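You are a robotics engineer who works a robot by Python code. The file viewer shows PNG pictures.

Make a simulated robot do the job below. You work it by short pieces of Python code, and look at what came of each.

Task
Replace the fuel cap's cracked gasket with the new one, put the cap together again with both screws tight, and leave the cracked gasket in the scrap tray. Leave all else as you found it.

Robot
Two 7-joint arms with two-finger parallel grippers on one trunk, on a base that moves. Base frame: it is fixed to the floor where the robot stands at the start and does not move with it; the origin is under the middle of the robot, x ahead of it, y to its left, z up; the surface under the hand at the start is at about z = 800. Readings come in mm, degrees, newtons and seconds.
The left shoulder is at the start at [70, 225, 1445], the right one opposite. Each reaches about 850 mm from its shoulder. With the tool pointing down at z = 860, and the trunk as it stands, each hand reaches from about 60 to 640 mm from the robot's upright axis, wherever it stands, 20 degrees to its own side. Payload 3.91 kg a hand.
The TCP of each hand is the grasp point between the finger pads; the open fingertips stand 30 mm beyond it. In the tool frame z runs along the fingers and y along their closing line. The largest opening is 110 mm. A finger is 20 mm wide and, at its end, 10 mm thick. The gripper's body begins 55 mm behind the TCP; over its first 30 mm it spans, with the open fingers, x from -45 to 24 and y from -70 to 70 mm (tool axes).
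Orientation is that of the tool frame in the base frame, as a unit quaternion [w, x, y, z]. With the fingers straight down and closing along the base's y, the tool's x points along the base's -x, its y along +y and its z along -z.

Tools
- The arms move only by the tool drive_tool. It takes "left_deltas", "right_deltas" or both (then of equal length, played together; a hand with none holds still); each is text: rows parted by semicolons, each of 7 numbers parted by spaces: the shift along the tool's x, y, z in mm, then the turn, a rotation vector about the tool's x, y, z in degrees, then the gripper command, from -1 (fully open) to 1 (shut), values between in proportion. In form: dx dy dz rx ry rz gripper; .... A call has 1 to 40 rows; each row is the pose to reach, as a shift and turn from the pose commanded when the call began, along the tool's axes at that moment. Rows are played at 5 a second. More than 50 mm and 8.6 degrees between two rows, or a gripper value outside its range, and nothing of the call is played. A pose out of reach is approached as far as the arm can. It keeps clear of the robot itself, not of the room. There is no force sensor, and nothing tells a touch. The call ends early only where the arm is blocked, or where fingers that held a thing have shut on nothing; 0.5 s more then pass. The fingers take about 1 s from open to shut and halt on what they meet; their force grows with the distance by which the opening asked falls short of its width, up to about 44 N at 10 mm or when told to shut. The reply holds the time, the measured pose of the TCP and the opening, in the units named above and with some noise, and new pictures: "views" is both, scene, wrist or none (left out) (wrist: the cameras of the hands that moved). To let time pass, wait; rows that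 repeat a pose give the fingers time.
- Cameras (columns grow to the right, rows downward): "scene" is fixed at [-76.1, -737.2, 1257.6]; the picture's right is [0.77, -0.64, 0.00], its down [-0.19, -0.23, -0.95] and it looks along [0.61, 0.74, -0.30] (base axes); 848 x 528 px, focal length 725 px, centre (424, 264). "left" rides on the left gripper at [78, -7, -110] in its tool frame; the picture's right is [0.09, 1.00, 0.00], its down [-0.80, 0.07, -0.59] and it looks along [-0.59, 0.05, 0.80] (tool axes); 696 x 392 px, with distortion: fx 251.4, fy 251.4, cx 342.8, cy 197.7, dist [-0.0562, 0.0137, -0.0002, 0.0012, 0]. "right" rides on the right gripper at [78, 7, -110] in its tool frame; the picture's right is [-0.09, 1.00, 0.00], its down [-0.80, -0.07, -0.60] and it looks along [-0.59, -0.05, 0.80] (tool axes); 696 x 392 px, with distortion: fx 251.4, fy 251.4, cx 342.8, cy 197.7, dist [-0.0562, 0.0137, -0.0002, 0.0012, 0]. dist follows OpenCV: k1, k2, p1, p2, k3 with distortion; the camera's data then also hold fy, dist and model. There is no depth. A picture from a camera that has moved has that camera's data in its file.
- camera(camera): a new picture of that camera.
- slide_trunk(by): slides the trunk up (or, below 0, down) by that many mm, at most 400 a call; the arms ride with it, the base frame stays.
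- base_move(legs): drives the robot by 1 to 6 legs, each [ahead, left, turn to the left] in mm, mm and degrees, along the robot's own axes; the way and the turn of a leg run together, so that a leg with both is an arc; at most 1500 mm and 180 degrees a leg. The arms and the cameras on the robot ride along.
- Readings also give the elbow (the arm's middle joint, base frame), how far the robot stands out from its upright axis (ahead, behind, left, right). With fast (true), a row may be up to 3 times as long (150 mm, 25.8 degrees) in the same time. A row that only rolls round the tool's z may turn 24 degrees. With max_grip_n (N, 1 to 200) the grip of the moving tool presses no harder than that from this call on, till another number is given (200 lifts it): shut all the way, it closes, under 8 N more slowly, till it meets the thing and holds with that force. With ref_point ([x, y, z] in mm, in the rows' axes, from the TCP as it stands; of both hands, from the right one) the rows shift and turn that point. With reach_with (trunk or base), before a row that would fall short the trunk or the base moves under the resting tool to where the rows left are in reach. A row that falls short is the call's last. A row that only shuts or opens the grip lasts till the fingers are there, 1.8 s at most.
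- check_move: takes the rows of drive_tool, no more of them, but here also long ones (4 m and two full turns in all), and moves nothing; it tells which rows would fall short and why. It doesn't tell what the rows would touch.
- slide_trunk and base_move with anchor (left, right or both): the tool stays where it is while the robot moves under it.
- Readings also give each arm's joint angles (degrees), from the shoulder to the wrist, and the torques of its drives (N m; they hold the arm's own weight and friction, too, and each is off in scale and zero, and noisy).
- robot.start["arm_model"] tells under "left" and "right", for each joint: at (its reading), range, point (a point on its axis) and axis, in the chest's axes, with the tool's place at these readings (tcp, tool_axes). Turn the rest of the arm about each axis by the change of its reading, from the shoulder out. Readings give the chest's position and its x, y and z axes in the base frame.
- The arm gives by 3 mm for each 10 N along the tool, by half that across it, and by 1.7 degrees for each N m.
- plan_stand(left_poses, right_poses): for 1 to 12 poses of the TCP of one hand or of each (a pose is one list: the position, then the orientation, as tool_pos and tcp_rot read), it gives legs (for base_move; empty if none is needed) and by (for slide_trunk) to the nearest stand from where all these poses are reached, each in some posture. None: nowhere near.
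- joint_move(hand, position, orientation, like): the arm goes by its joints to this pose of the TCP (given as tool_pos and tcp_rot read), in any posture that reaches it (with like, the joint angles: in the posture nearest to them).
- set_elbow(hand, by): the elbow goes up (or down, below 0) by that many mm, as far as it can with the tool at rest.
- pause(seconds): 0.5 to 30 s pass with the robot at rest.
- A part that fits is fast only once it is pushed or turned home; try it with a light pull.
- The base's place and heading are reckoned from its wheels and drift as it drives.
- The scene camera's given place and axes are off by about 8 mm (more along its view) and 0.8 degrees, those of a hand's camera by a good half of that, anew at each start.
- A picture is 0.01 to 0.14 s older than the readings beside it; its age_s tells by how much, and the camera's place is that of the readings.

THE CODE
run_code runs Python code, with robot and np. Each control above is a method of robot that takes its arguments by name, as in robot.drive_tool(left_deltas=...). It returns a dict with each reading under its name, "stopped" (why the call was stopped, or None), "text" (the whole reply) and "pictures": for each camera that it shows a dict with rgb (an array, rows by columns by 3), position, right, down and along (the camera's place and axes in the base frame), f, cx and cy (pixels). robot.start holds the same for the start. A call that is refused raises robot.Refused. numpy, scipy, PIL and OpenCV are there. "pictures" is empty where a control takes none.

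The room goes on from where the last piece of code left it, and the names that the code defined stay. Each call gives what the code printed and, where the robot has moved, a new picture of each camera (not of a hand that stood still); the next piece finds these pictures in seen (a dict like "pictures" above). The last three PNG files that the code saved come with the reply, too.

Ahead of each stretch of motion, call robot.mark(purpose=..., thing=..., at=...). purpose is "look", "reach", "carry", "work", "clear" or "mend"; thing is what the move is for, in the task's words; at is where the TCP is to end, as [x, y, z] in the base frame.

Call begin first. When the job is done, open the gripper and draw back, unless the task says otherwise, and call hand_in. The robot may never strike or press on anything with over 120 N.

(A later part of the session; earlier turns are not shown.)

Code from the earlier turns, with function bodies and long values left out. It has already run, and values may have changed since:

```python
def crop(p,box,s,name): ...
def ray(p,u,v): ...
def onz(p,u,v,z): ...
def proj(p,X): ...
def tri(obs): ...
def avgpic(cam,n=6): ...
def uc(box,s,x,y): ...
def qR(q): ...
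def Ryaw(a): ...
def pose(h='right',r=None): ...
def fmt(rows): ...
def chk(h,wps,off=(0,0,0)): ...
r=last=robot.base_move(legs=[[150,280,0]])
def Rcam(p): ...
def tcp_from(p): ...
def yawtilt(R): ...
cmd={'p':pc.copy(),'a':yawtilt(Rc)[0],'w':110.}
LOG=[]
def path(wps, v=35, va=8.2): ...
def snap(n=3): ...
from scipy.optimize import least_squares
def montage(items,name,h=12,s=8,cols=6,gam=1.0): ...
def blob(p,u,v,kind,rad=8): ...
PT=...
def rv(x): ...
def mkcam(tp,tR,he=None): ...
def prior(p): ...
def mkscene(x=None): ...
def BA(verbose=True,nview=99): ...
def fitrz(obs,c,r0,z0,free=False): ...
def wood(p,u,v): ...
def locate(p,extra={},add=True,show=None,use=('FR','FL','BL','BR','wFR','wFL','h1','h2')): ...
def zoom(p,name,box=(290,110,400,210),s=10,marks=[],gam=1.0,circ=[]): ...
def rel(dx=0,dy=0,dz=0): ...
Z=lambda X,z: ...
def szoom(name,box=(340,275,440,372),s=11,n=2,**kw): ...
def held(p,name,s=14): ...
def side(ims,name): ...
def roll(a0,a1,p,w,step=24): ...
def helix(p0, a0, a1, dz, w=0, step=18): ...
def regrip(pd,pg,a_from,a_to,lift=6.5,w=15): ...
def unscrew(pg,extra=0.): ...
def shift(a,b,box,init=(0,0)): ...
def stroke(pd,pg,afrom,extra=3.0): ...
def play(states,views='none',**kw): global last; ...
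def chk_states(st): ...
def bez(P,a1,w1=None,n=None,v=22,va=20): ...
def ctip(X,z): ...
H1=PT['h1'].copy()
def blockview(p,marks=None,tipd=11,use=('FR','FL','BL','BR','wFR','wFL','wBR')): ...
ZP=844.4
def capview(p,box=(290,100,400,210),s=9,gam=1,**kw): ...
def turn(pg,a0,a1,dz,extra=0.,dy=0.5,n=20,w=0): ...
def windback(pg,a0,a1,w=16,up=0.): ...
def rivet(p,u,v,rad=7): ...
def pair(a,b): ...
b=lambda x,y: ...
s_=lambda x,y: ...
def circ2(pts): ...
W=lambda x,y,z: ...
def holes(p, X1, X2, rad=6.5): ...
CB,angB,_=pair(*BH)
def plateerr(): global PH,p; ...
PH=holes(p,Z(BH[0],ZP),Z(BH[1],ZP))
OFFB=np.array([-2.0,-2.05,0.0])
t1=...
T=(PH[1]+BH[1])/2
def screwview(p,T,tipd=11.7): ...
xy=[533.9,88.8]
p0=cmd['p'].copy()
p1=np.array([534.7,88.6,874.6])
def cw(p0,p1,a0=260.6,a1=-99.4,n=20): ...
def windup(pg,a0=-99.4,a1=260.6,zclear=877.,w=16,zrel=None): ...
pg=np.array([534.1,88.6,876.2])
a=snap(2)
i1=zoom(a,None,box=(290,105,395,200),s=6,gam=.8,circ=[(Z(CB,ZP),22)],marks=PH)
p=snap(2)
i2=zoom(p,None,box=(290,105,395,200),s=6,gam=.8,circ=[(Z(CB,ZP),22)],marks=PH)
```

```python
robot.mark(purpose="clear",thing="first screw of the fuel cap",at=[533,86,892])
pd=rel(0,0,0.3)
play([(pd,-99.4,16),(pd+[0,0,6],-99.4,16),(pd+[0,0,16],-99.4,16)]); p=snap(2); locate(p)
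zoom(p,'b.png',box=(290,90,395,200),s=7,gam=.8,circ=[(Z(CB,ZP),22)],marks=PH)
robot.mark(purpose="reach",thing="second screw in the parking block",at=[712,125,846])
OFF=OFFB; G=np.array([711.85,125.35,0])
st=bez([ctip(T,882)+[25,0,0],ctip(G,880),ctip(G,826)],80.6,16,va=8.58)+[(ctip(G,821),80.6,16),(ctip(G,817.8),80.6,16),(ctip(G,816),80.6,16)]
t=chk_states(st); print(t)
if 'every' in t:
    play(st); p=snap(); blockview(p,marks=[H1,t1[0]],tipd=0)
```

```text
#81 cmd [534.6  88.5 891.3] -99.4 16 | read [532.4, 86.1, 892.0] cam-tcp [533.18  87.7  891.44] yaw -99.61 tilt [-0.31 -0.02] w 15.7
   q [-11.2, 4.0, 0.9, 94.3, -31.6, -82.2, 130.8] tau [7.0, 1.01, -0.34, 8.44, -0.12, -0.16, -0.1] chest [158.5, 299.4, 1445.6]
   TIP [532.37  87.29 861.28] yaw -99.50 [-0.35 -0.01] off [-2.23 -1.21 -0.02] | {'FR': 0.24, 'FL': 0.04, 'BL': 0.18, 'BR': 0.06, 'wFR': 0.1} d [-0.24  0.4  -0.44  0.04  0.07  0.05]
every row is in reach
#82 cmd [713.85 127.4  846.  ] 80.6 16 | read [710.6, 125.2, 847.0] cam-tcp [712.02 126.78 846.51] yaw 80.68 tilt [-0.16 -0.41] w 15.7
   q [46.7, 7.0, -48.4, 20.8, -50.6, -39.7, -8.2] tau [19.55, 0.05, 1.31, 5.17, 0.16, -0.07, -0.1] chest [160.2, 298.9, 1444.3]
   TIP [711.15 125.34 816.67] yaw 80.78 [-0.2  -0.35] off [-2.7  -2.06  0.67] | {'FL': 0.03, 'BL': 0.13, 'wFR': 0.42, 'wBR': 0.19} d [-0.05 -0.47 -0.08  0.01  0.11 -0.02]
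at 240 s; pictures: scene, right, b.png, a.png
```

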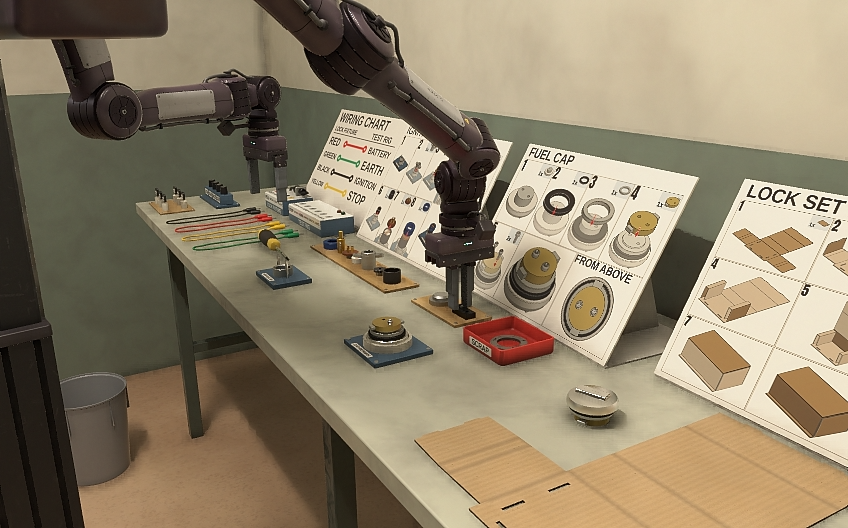

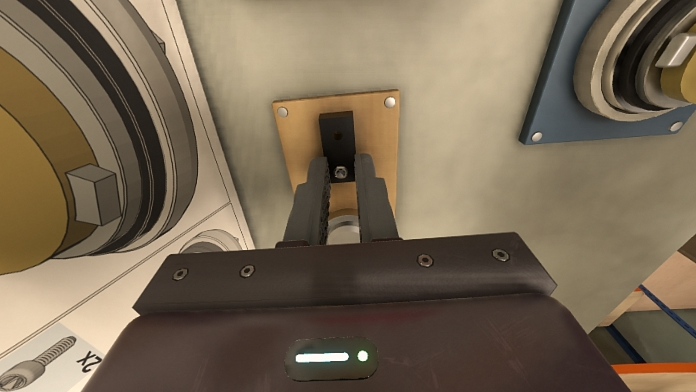

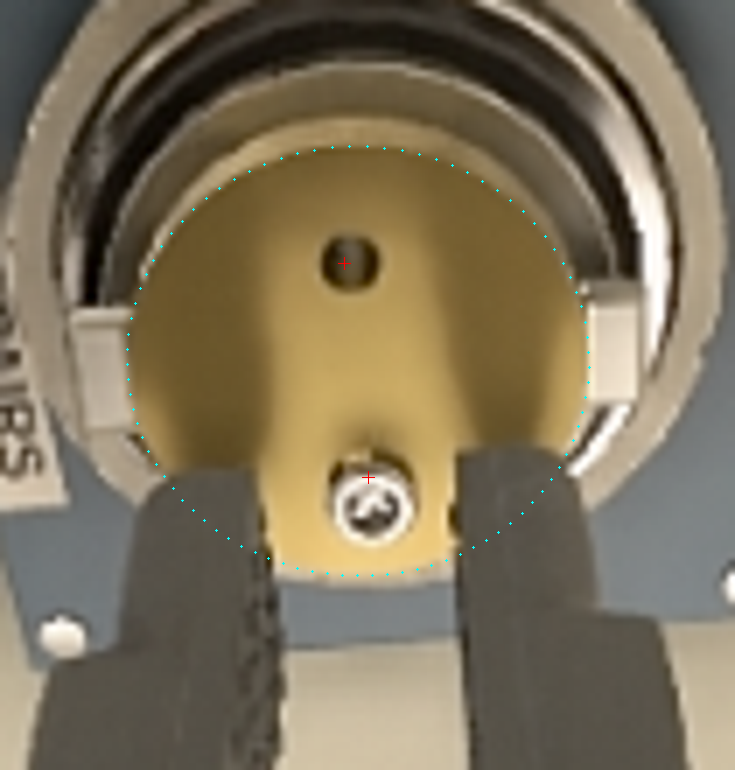

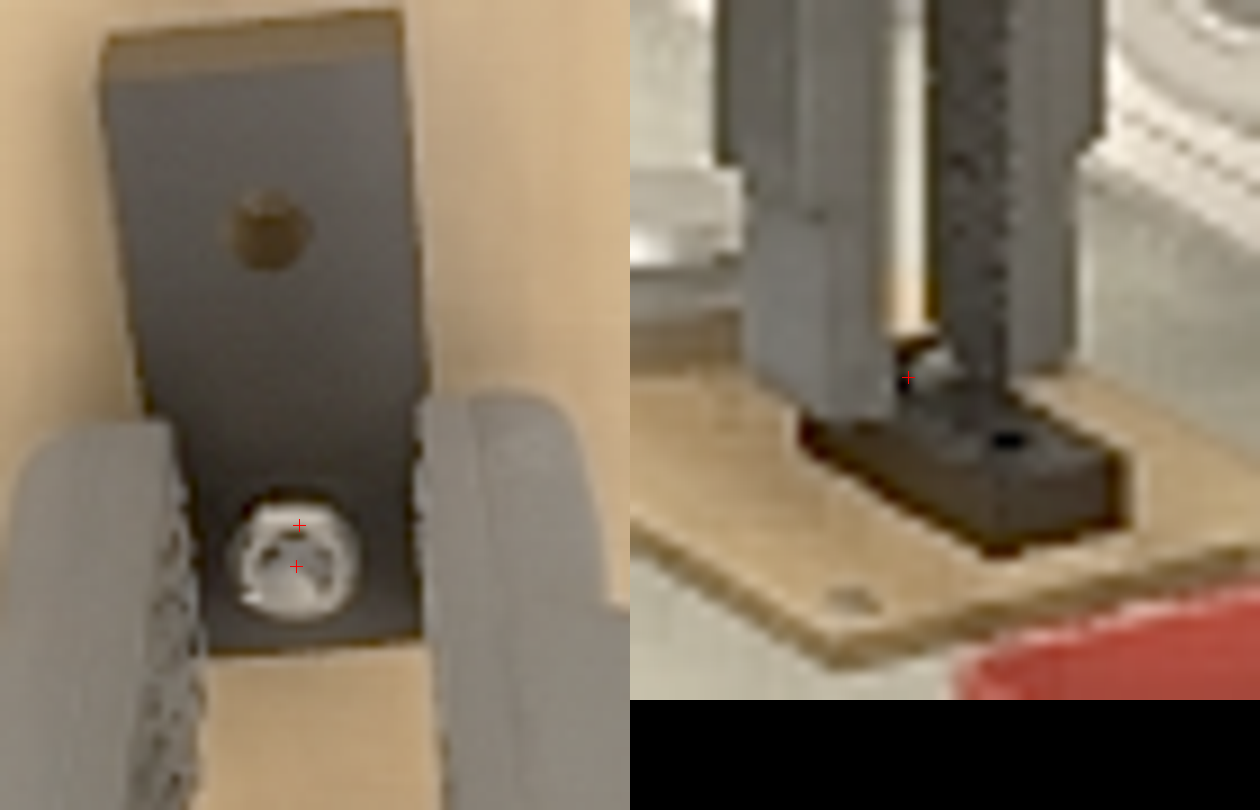

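```python
T2=T.copy(); T=onz(LOG[81]['cam'],*uc((290,90),7,350,263),ZP); print(T)
play([(cmd['p'],80.6,0)]); p=snap(2); locate(p,use=('FR','FL','BL','BR','wFR','wFL','wBR'))
assert last['right_width']>6.5
robot.mark(purpose="carry",thing="second screw into the fuel cap",at=[536,108,878])
play([(rel(0,0,z),80.6,0) for z in (2.5,6,10,16,22)])
OFF=OFFS=np.array([-1.75,-2.3,0.9])
st=bez([ctip(H1,890)-[20,0,0],ctip(T,895),ctip(T,866)],260.6,va=8.58)+[(ctip(T,861.5),260.6,0)]
t=chk_states(st); print(t)
if 'every' in t:
    play(st); p=snap(); screwview(p,T); zoom(p,'b.png',box=(290,100,395,210),s=7,gam=.8,circ=[(Z(CB,ZP),22)],marks=PH)
```

```text
[536.29 107.96 844.4 ]
#83 cmd [713.85 127.4  846.  ] 80.6 0 | read [711.1, 125.0, 847.0] cam-tcp [712.28 125.98 846.69] yaw 80.61 tilt [-0.19 -0.34] w 7.4
   q [46.9, 6.8, -48.3, 20.3, -50.5, -39.7, -8.5] tau [19.35, 0.17, 0.99, 5.45, 0.0, -0.13, -0.03] chest [160.4, 299.2, 1444.3]
   TIP [711.46 125.13 816.83] yaw 80.77 [-0.26 -0.35] off [-2.39 -2.27  0.83] | {'FL': 0.07, 'BL': 0.12, 'wFR': 0.58, 'wBR': 0.18} d [-0.09 -0.18 -0.01  0.02  0.11  0.09]
every row is in reach
#84 cmd [538.04 110.26 890.6 ] 260.6 0 | read [534.7, 109.3, 892.7] cam-tcp [535.44 109.22 891.65] yaw -99.31 tilt [-0.17 -0.22] w 7.4
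   q [48.2, 42.5, -89.9, 89.5, -58.8, -29.4, -131.8] tau [13.6, 3.24, 4.87, 3.82, -0.01, -0.09, -0.02] chest [159.6, 297.2, 1444.9]
   TIP [535.46 109.07 862.15] yaw -99.31 [-0.2  -0.23] off [-2.59 -1.19  1.55] | {'FL': 0.03, 'BL': 0.02, 'BR': 0.1, 'wFR': 0.06} d [ 0.49 -0.07 -0.03 -0.01 -0.01  0.05]
at 248 s; pictures: scene, right, a.png, b.png
```

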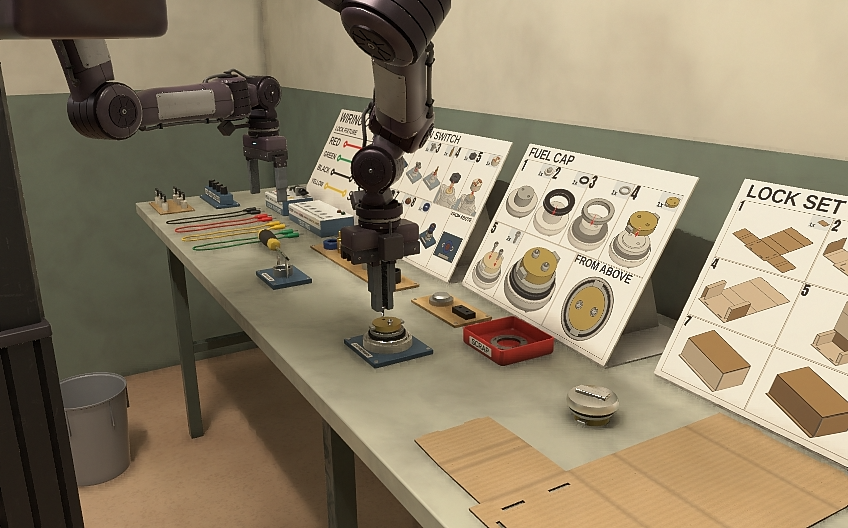

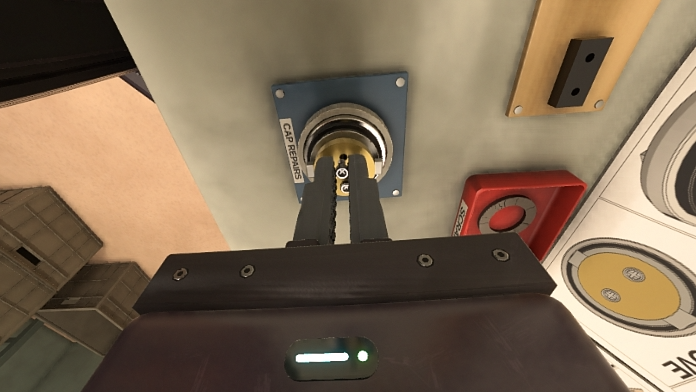

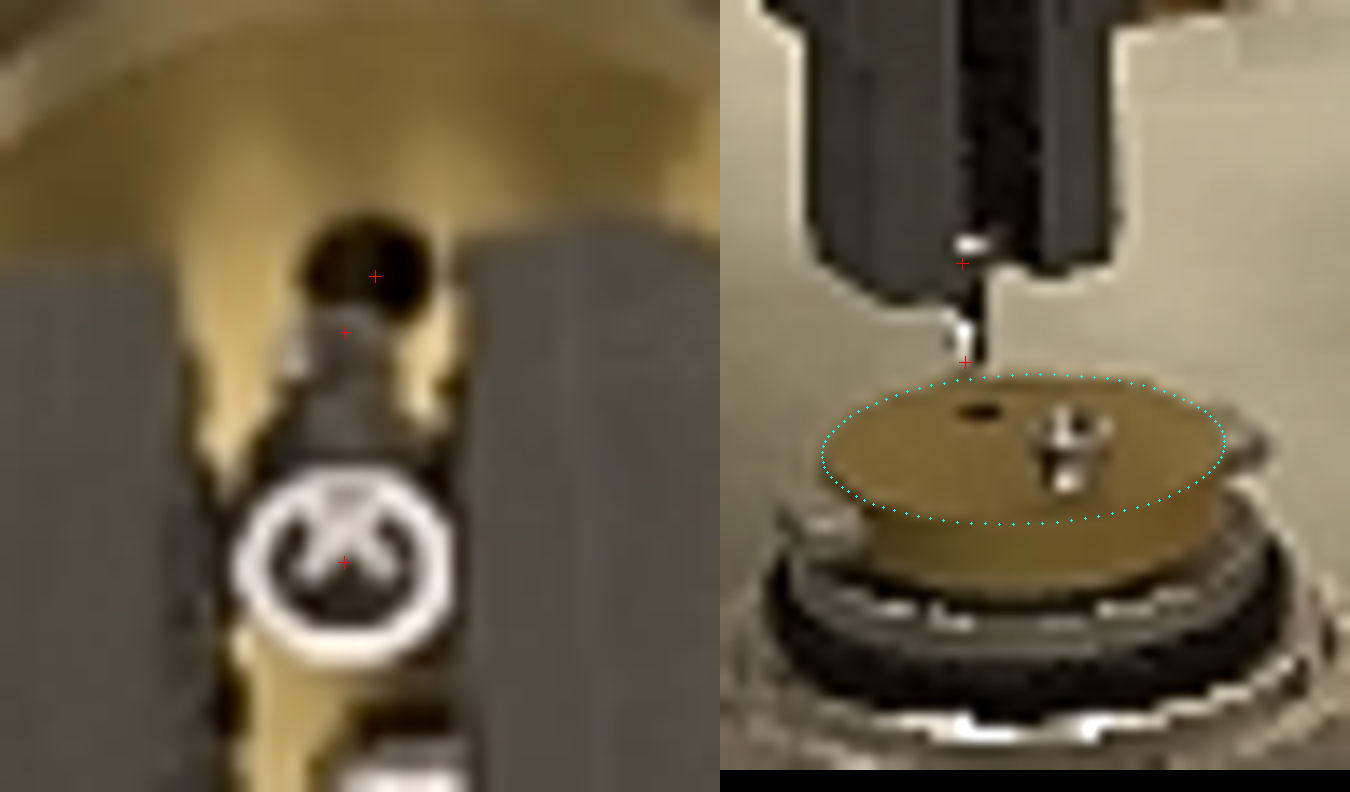

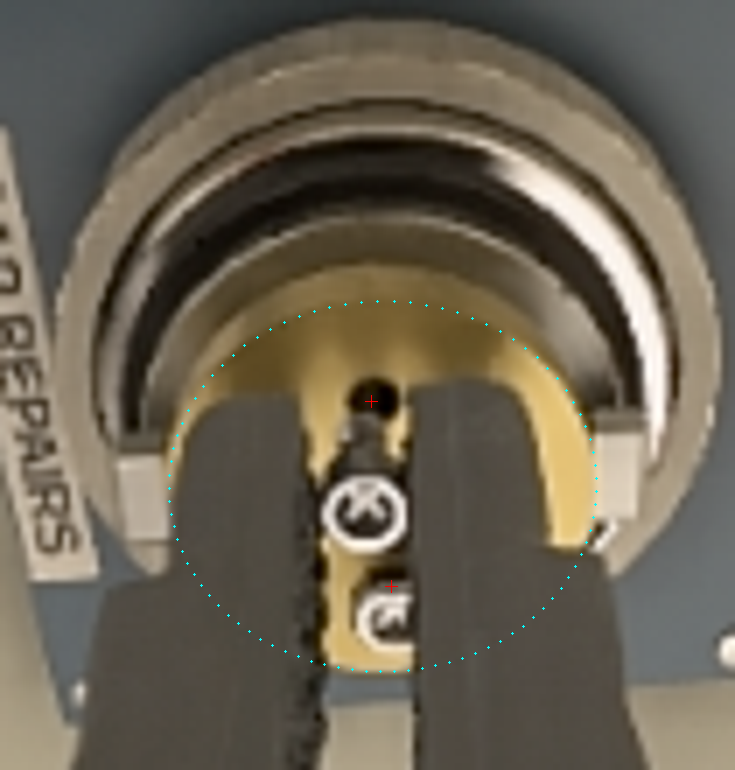

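```python
xy=[538.1,110.15]
play([(np.array(xy+[z]),260.6,0) for z in (888,886.4,885.2,884,882.8)]); p=snap(); screwview(p,T); zoom(p,'b.png',box=(290,100,395,210),s=6,gam=.8,circ=[(Z(CB,ZP),22)],marks=PH)
```

```text
#85 cmd [538.1  110.15 882.8 ] 260.6 0 | read [534.3, 108.1, 885.3] cam-tcp [535.11 108.91 884.12] yaw -99.33 tilt [-0.12 -0.28] w 7.4
   q [47.7, 41.9, -90.4, 88.1, -57.5, -29.3, -132.8] tau [13.12, 3.39, 4.7, 4.25, 0.09, -0.12, -0.13] chest [159.6, 297.2, 1444.9]
   TIP [535.46 108.3  854.11] yaw -99.37 [-0.18 -0.29] off [-2.64 -1.85  1.31] | {'FL': 0.06, 'BL': 0.16, 'BR': 0.0, 'wFR': 0.18} d [ 0.85 -0.05 -0.6   0.01  0.03  0.  ]
at 249 s; pictures: scene, right, a.png, b.png
```

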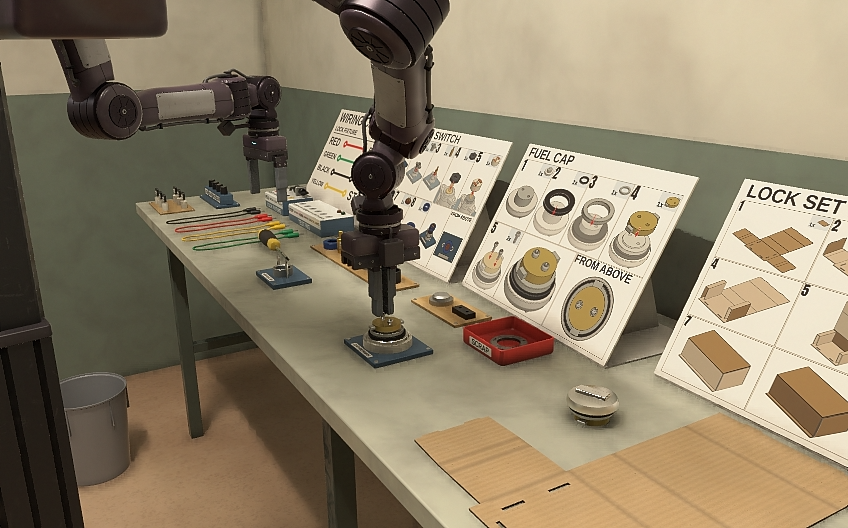

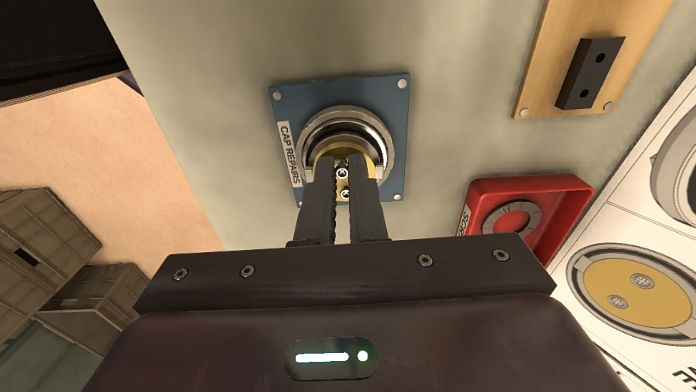

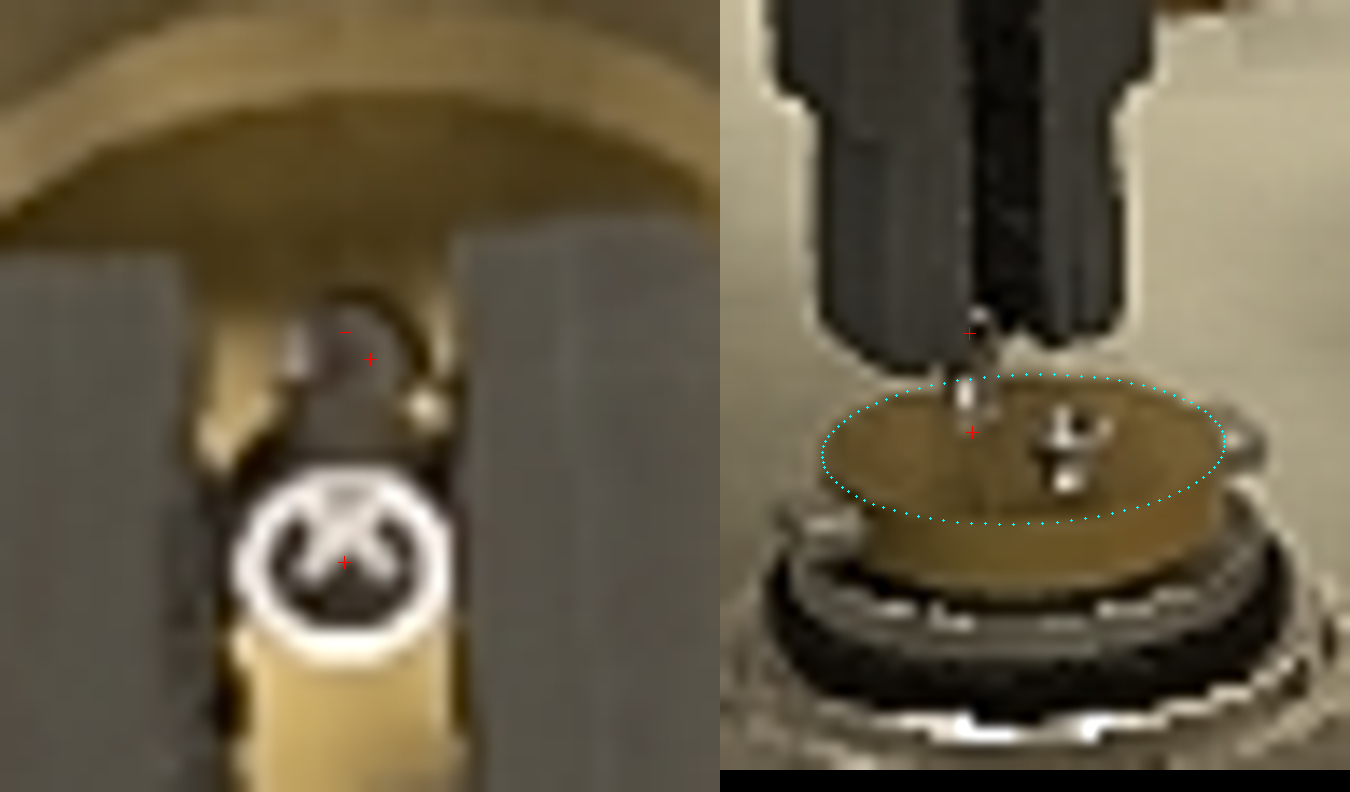

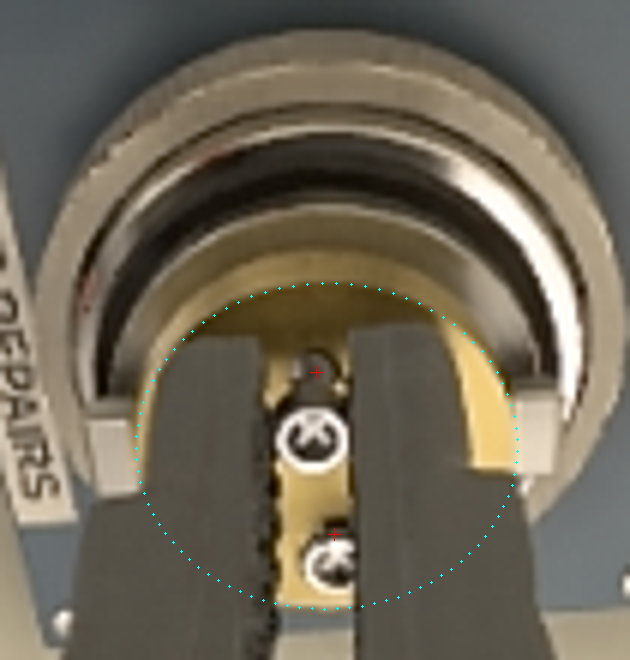

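```python
xy=[538.3,110.15]
play([(np.array(xy+[z]),260.6,0) for z in (880.8,879,877.6,876.2)]); p=snap(); screwview(p,T); zoom(p,'b.png',box=(290,100,395,210),s=6,gam=.8,circ=[(Z(CB,ZP),22)],marks=PH)
```

```text
#86 cmd [538.3  110.15 876.2 ] 260.6 0 | read [536.7, 109.3, 878.2] cam-tcp [536.01 108.83 877.93] yaw -99.38 tilt [-0.03 -0.39] w 7.4
   q [47.3, 41.2, -90.7, 86.8, -56.6, -29.2, -133.6] tau [12.17, 2.5, 4.43, 3.67, 0.4, -0.03, -0.11] chest [159.1, 297.2, 1445.0]
   TIP [536.55 108.4  848.  ] yaw -99.37 [-0.03 -0.37] off [-1.75 -1.75  1.8 ] | {'FL': 0.15, 'BL': 0.14, 'BR': 0.06, 'wFR': 0.07} d [ 0.21 -0.48 -0.06 -0.01 -0.   -0.01]
at 250 s; pictures: scene, right, a.png, b.png
```

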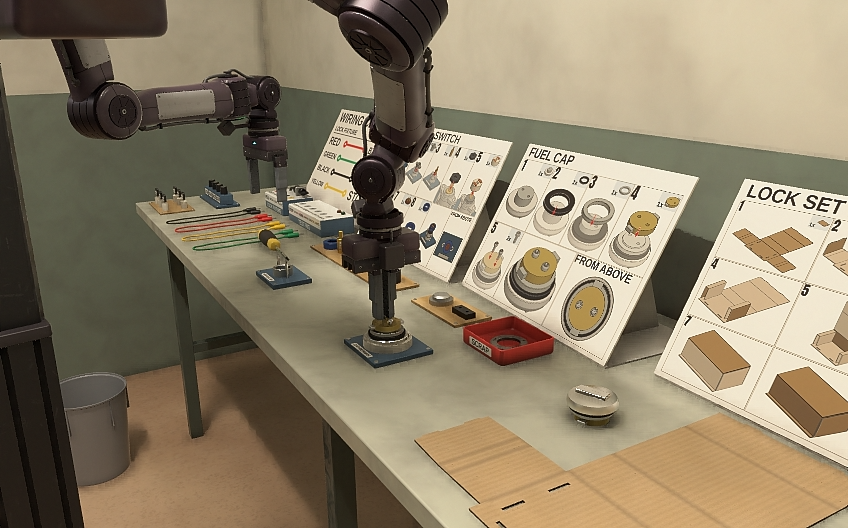

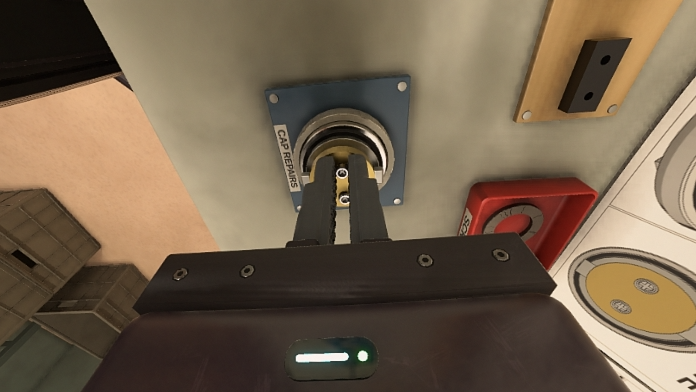

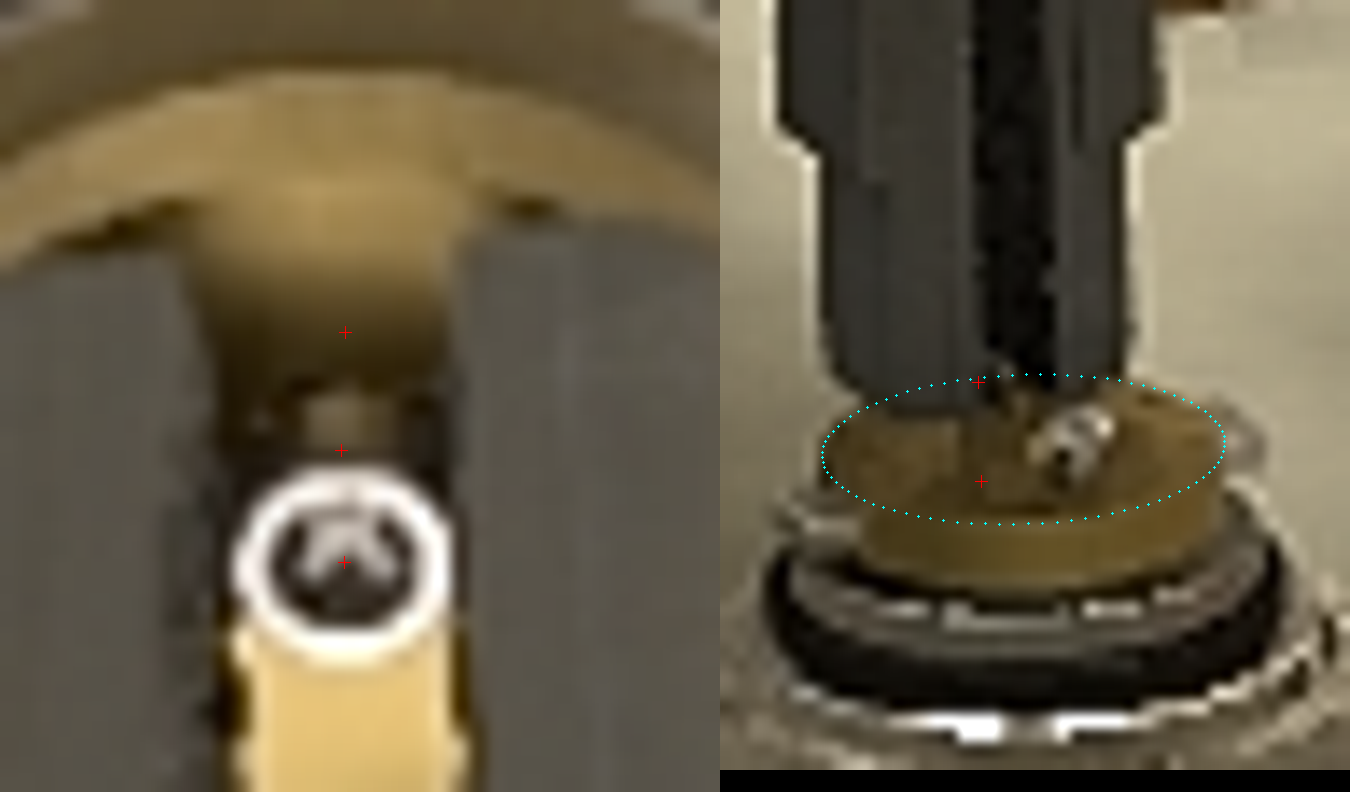

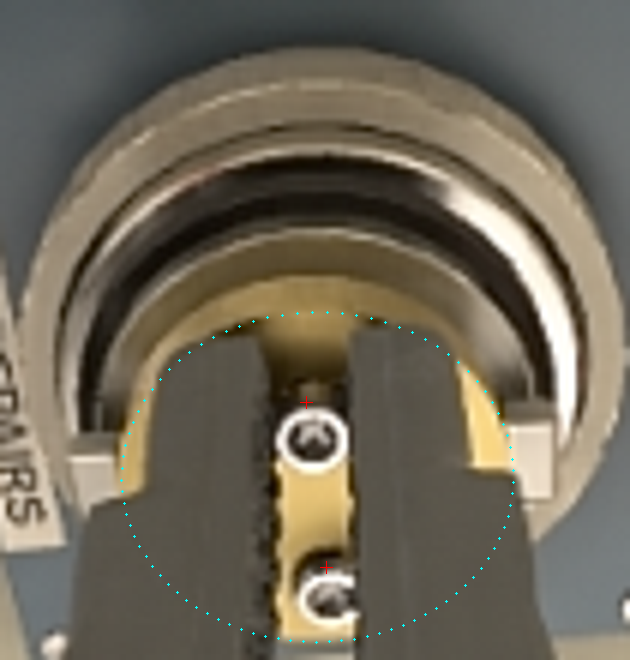

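```python
for i,uv,k in [(4,uc((290,110),10,531,569),'s1'),(4,uc((290,110),10,558,843),'s2'),(3,uc((290,88),11,576,675),'s1'),(3,uc((290,88),11,601,966),'s2')]:
    s=least_squares(lambda z:onz(LOG[i]['cam'],*uv,z[0])[:2]-PT[k][:2],[849]); print(k,s.x)
robot.mark(purpose="work",thing="second screw of the fuel cap",at=[536,108,875])
a=p; p0=cmd['p'].copy(); p1=np.array([538.3,110.15,874.6])
play([(Z(p0+(p1-p0)*i/22,np.interp(i,[0,2,22],[876.2,875.6,874.6])),260.6-360*i/22,0) for i in range(1,23)])
p=snap(); screwview(p,T); zoom(p,'b.png',box=(290,110,395,215),s=6,gam=.8,circ=[(Z(CB,ZP),22)],marks=PH)
print('head shift',shift(a,p,(336,167,348,180)),'dz',p['tip'][2]-a['tip'][2])
```

```text
s1 [848.73]
s2 [848.59]
s1 [848.82]
s2 [848.56]
#87 cmd [538.3  110.15 874.6 ] -99.4 0 | read [536.1, 108.2, 876.8] cam-tcp [536.59 108.24 877.72] yaw -99.13 tilt [ 0.15 -0.28] w 7.4
   q [-8.9, 7.1, -5.3, 90.3, -32.5, -78.8, 137.7] tau [5.16, 0.76, -0.87, 6.85, -0.06, -0.33, -0.03] chest [157.9, 299.9, 1445.2]
   TIP [536.82 108.81 847.23] yaw -99.05 [ 0.17 -0.19] off [-1.48 -1.34  2.63] | {'FL': 0.06, 'BL': 0.03, 'BR': 0.12, 'wFR': 0.03} d [ 0.39  0.69 -0.03  0.04 -0.02  0.05]
head shift [-0.03  0.08] dz -0.7698282095483364
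at 255 s; pictures: scene, a.png, b.png
```

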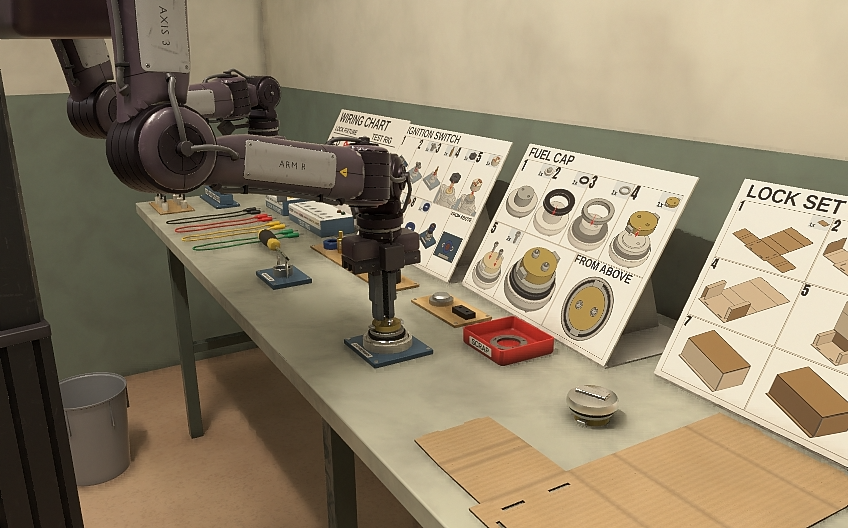

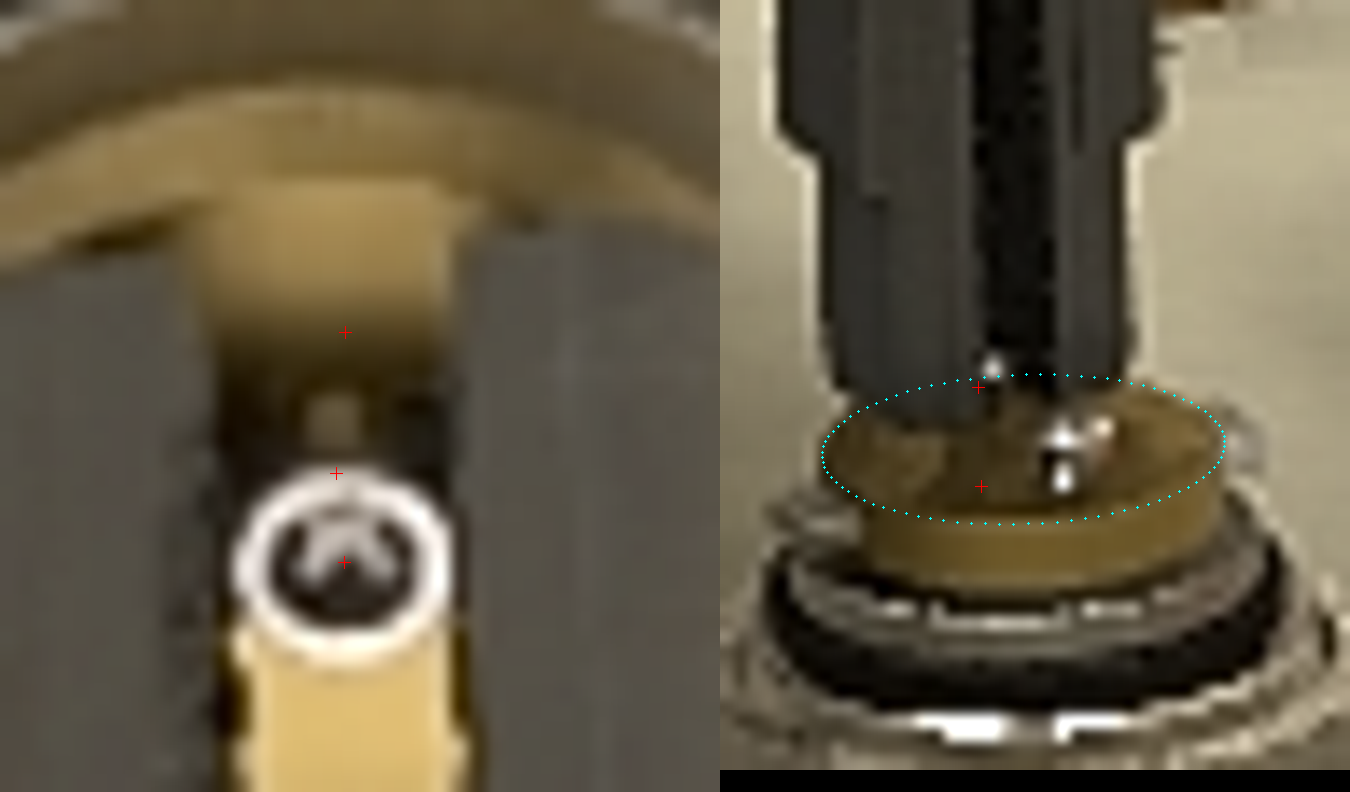

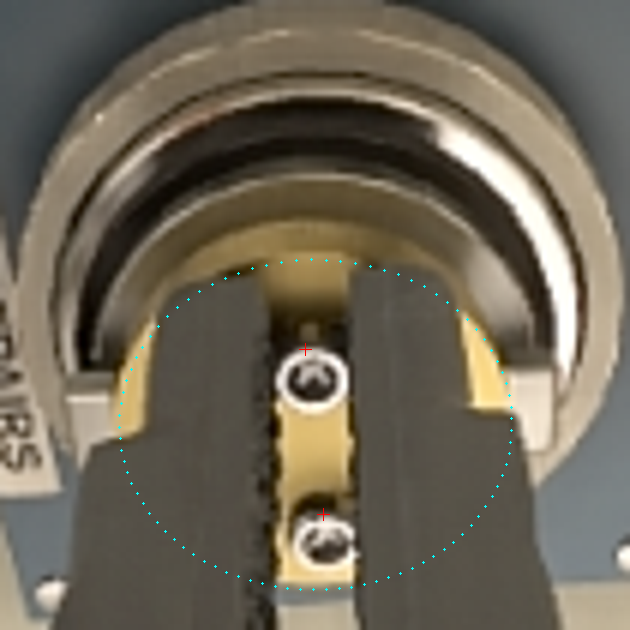

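```python
def rg(pg,zclear=882.5,a0=None,a1=260.6,w=15,relax=1.0):
    a0=cmd['a'] if a0 is None else a0
    pd=rel(0,0,relax); pu=Z(pg,zclear)
    return play([(pd,a0,w),(pu,a0,w)]+roll(a0,a1,pu,w,22.5)+[((pu+pg)/2,a1,w),(pg,a1,w),(pg,a1,0)])
ims=[]
for z in (875.6,874.8):
    pg=np.array([538.2,109.85,z])
    rg(pg); a=snap(2); locate(a); ims.append(zoom(a,None,box=(322,145,364,210),s=8,gam=.8))
    assert last['right_width']>6.5
    cw(pg,pg+[0,0,-1.0]); p=snap(2); locate(p); ims.append(zoom(p,None,box=(322,145,364,210),s=8,gam=.8))
    print('head shift',shift(a,p,(336,167,348,180)),'dz',p['tip'][2]-a['tip'][2])
side(ims,'a.png')
```

```text
#88 cmd [538.2  109.85 875.6 ] 260.6 0 | read [536.0, 107.4, 877.0] cam-tcp [536.03 108.56 876.85] yaw -99.39 tilt [-0.12 -0.  ] w 7.4
   q [45.6, 41.5, -88.5, 86.4, -56.6, -29.8, -135.1] tau [13.22, 3.63, 4.96, 4.19, -0.06, -0.07, -0.01] chest [159.8, 297.7, 1444.4]
   TIP [536.13 107.96 846.31] yaw -99.32 [-0.11  0.04] off [-2.07 -1.89  0.71] | {'FL': 0.13, 'BL': 0.04, 'BR': 0.02, 'wFR': 0.04} d [ 0.17 -0.04 -0.62 -0.01  0.01  0.  ]
#89 cmd [538.2  109.85 874.6 ] -99.4 0 | read [536.4, 106.7, 875.8] cam-tcp [535.44 107.54 875.65] yaw -99.75 tilt [-0.13 -0.08] w 7.4
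   q [-9.9, 5.2, -4.6, 90.8, -24.8, -79.6, 129.8] tau [7.29, 0.28, -0.42, 7.8, 0.09, 0.05, 0.0] chest [157.2, 298.4, 1443.9]
   TIP [535.94 107.35 845.68] yaw -99.60 [-0.2  -0.03] off [-2.26 -2.5   1.08] | {'FL': 0.09, 'BL': 0.07, 'BR': 0.08, 'wFR': 0.08} d [ 0.12  0.24 -0.04  0.04  0.01  0.1 ]
head shift [0.02 0.02] dz -0.6271992260921024
#90 cmd [538.2  109.85 874.8 ] 260.6 0 | read [536.3, 107.0, 875.6] cam-tcp [535.72 106.35 875.56] yaw -99.33 tilt [-0.17 -0.15] w 7.4
   q [43.6, 41.4, -85.8, 86.1, -57.4, -30.9, -136.4] tau [12.67, 3.85, 4.45, 4.56, -0.04, -0.05, -0.04] chest [158.4, 297.7, 1445.4]
   TIP [535.87 107.5  845.24] yaw -99.30 [-0.22 -0.07] off [-2.33 -2.35  0.44] | {'FL': 0.06, 'BL': 0.23, 'BR': 0.09, 'wFR': 0.07} d [-0.03  0.86 -0.34  0.04  0.01 -0.02]
#91 cmd [538.2  109.85 873.8 ] -99.4 0 | read [536.0, 108.5, 874.9] cam-tcp [535.35 106.51 874.1 ] yaw -99.62 tilt [0.05 0.14] w 7.4
   q [-10.9, 3.7, -4.8, 91.5, -16.0, -79.7, 121.1] tau [3.85, 0.24, -0.87, 8.16, 0.0, -0.55, -0.03] chest [159.0, 299.1, 1444.5]
   TIP [535.89 107.78 844.76] yaw -99.63 [0.07 0.11] off [-2.31 -2.07  0.96] | {'FL': 0.12, 'BL': 0.1, 'BR': 0.13, 'wFR': 0.06} d [ 0.18  0.22  0.26  0.   -0.    0.  ]
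head shift [ 0.09 -0.22] dz -0.48233497293290384
at 274 s; pictures: scene, a.png
```

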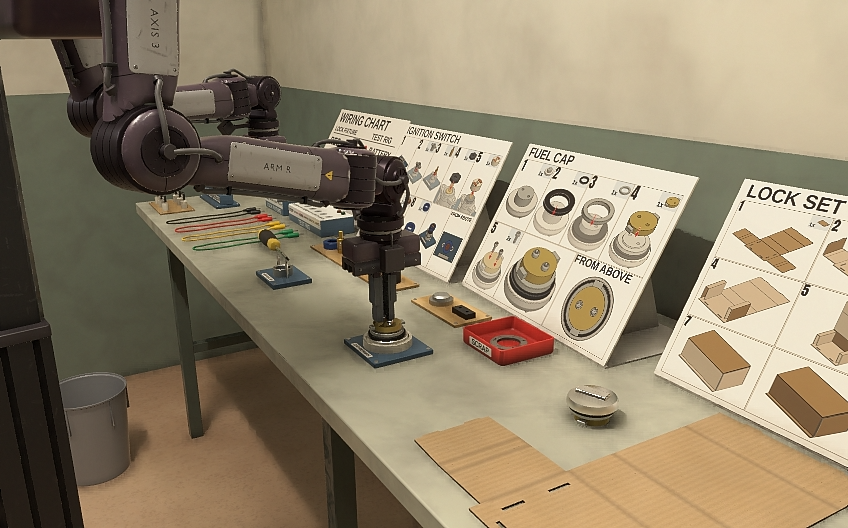

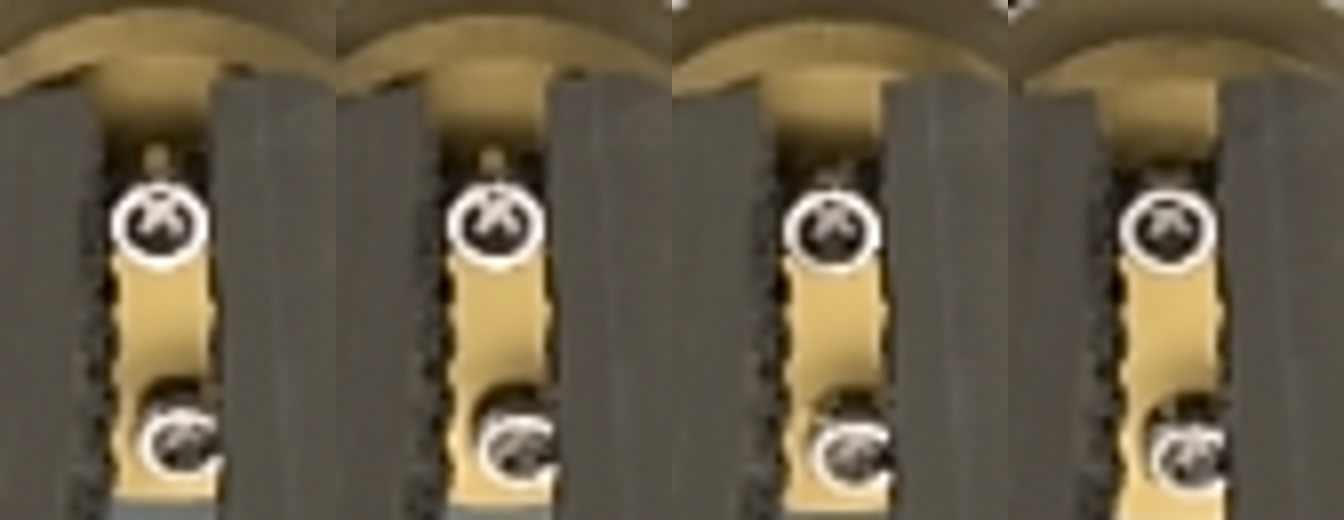

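```python
side([zoom(x,None,box=(285,110,400,220),s=6,gam=.7,circ=[(Z(CB,ZP),22)]) for x in (LOG[90],LOG[91])],'a.png')
szoom('c.png',box=(350,295,425,365),s=14,n=4,gam=.8,circ=[(Z(CB,ZP),22)])
zoom(LOG[5],'b.png',box=(285,110,400,220),s=6,gam=.7,circ=[(Z(CB,ZP),22)])
```

```text
at 274 s; pictures: a.png, c.png, b.png
```

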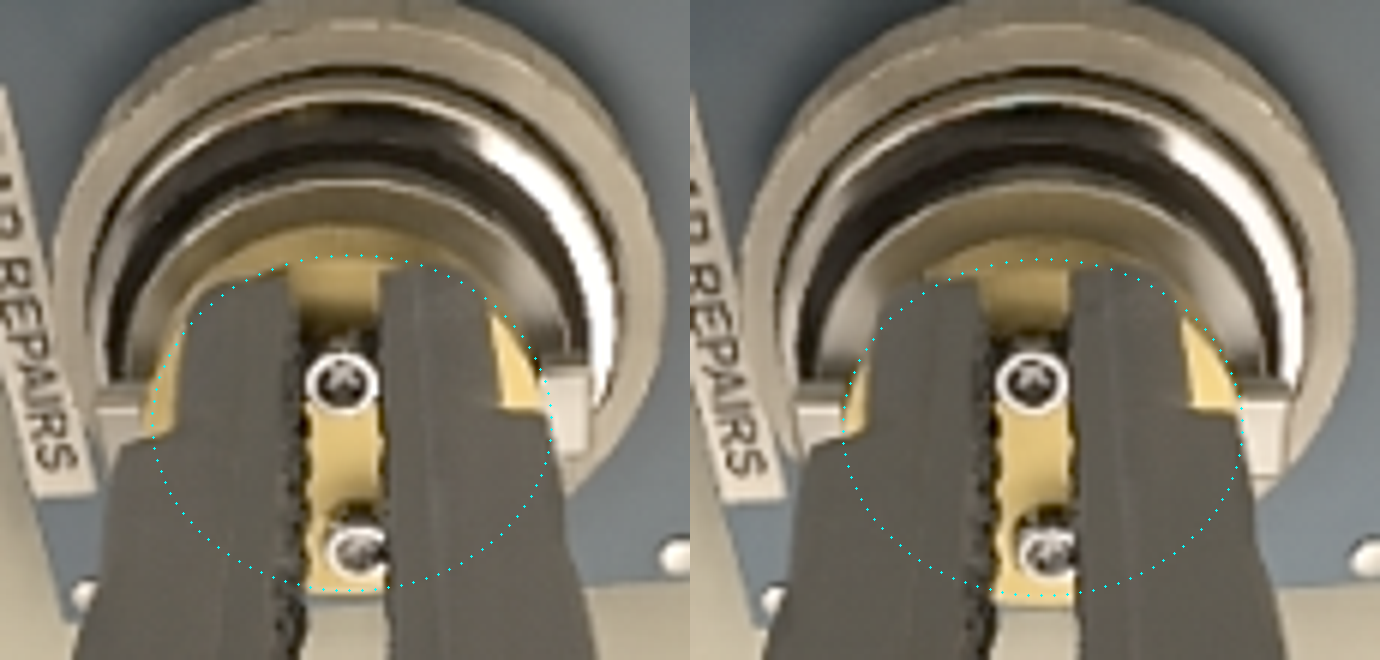

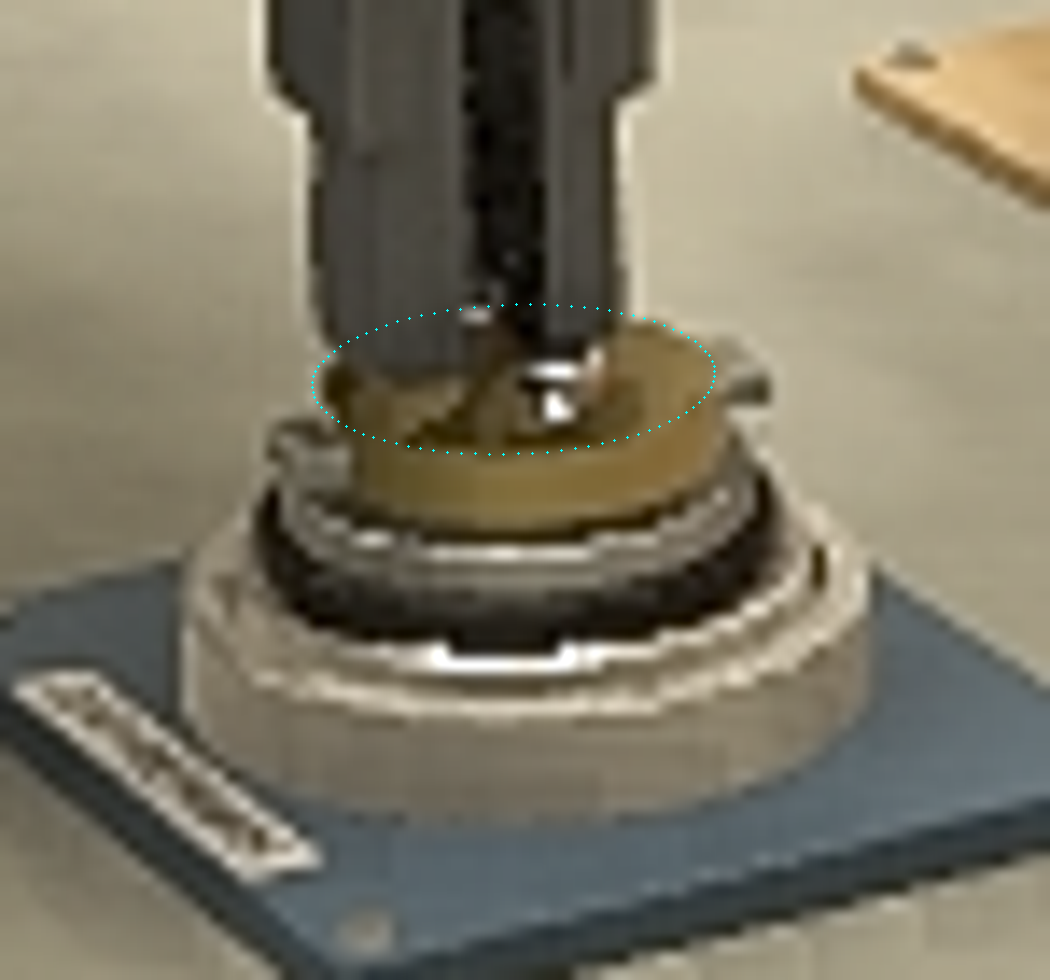

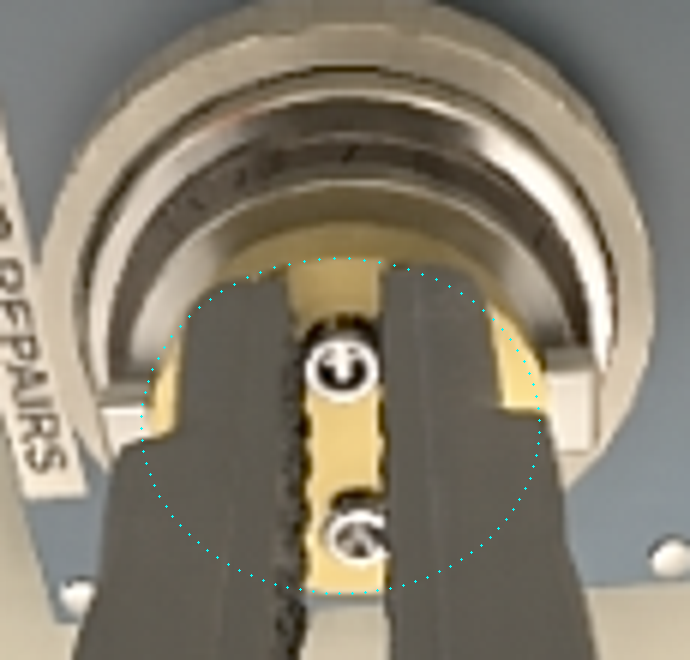

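```python
HBX=(330,160,354,184)
def hd(p): return zoom(p,None,box=HBX,s=16,gam=.8)
pg=np.array([538.2,109.8,875.6])
rg(pg); a=snap(3); locate(a); ims=[hd(a)]
assert last['right_width']>6.5
cw(pg,pg+[0,0,-1.0],n=22); p=snap(3); locate(p); ims.append(hd(p))
print('head shift',shift(a,p,(336,167,348,180)),'dz',p['tip'][2]-a['tip'][2])
side(ims,'a.png'); side([zoom(x,None,box=(285,110,400,220),s=6,gam=.7,circ=[(Z(CB,ZP),22)]) for x in (a,p)],'b.png')
```

```text
#92 cmd [538.2 109.8 875.6] 260.6 0 | read [536.0, 107.7, 877.4] cam-tcp [535.04 107.98 876.63] yaw -99.37 tilt [-0.03 -0.09] w 7.4
   q [40.7, 41.5, -81.5, 86.1, -58.6, -32.8, -138.3] tau [12.29, 4.47, 4.63, 4.63, 0.03, -0.04, -0.06] chest [158.8, 297.8, 1444.5]
   TIP [535.93 107.36 846.48] yaw -99.35 [-0.01 -0.15] off [-2.27 -2.44  0.88] | {'FL': 0.14, 'BL': 0.12, 'BR': 0.05, 'wFR': 0.06} d [ 0.41 -0.41 -0.53 -0.02 -0.01 -0.04]
#93 cmd [538.2 109.8 874.6] -99.4 0 | read [535.6, 106.1, 875.4] cam-tcp [534.81 107.48 875.74] yaw -99.78 tilt [ 0.14 -0.06] w 7.4
   q [-11.6, 3.0, -5.5, 92.3, -10.0, -80.1, 115.6] tau [3.88, -1.17, -1.76, 8.81, -0.32, -0.58, 0.01] chest [158.5, 298.5, 1445.3]
   TIP [535.46 106.8  845.7 ] yaw -99.65 [ 0.16 -0.1 ] off [-2.74 -3.    1.1 ] | {'FL': 0.1, 'BL': 0.03, 'BR': 0.12, 'wFR': 0.01} d [ 0.17  0.06  0.13  0.02 -0.01  0.06]
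head shift [0.04 0.  ] dz -0.7838559070518158
at 284 s; pictures: scene, a.png, b.png
```

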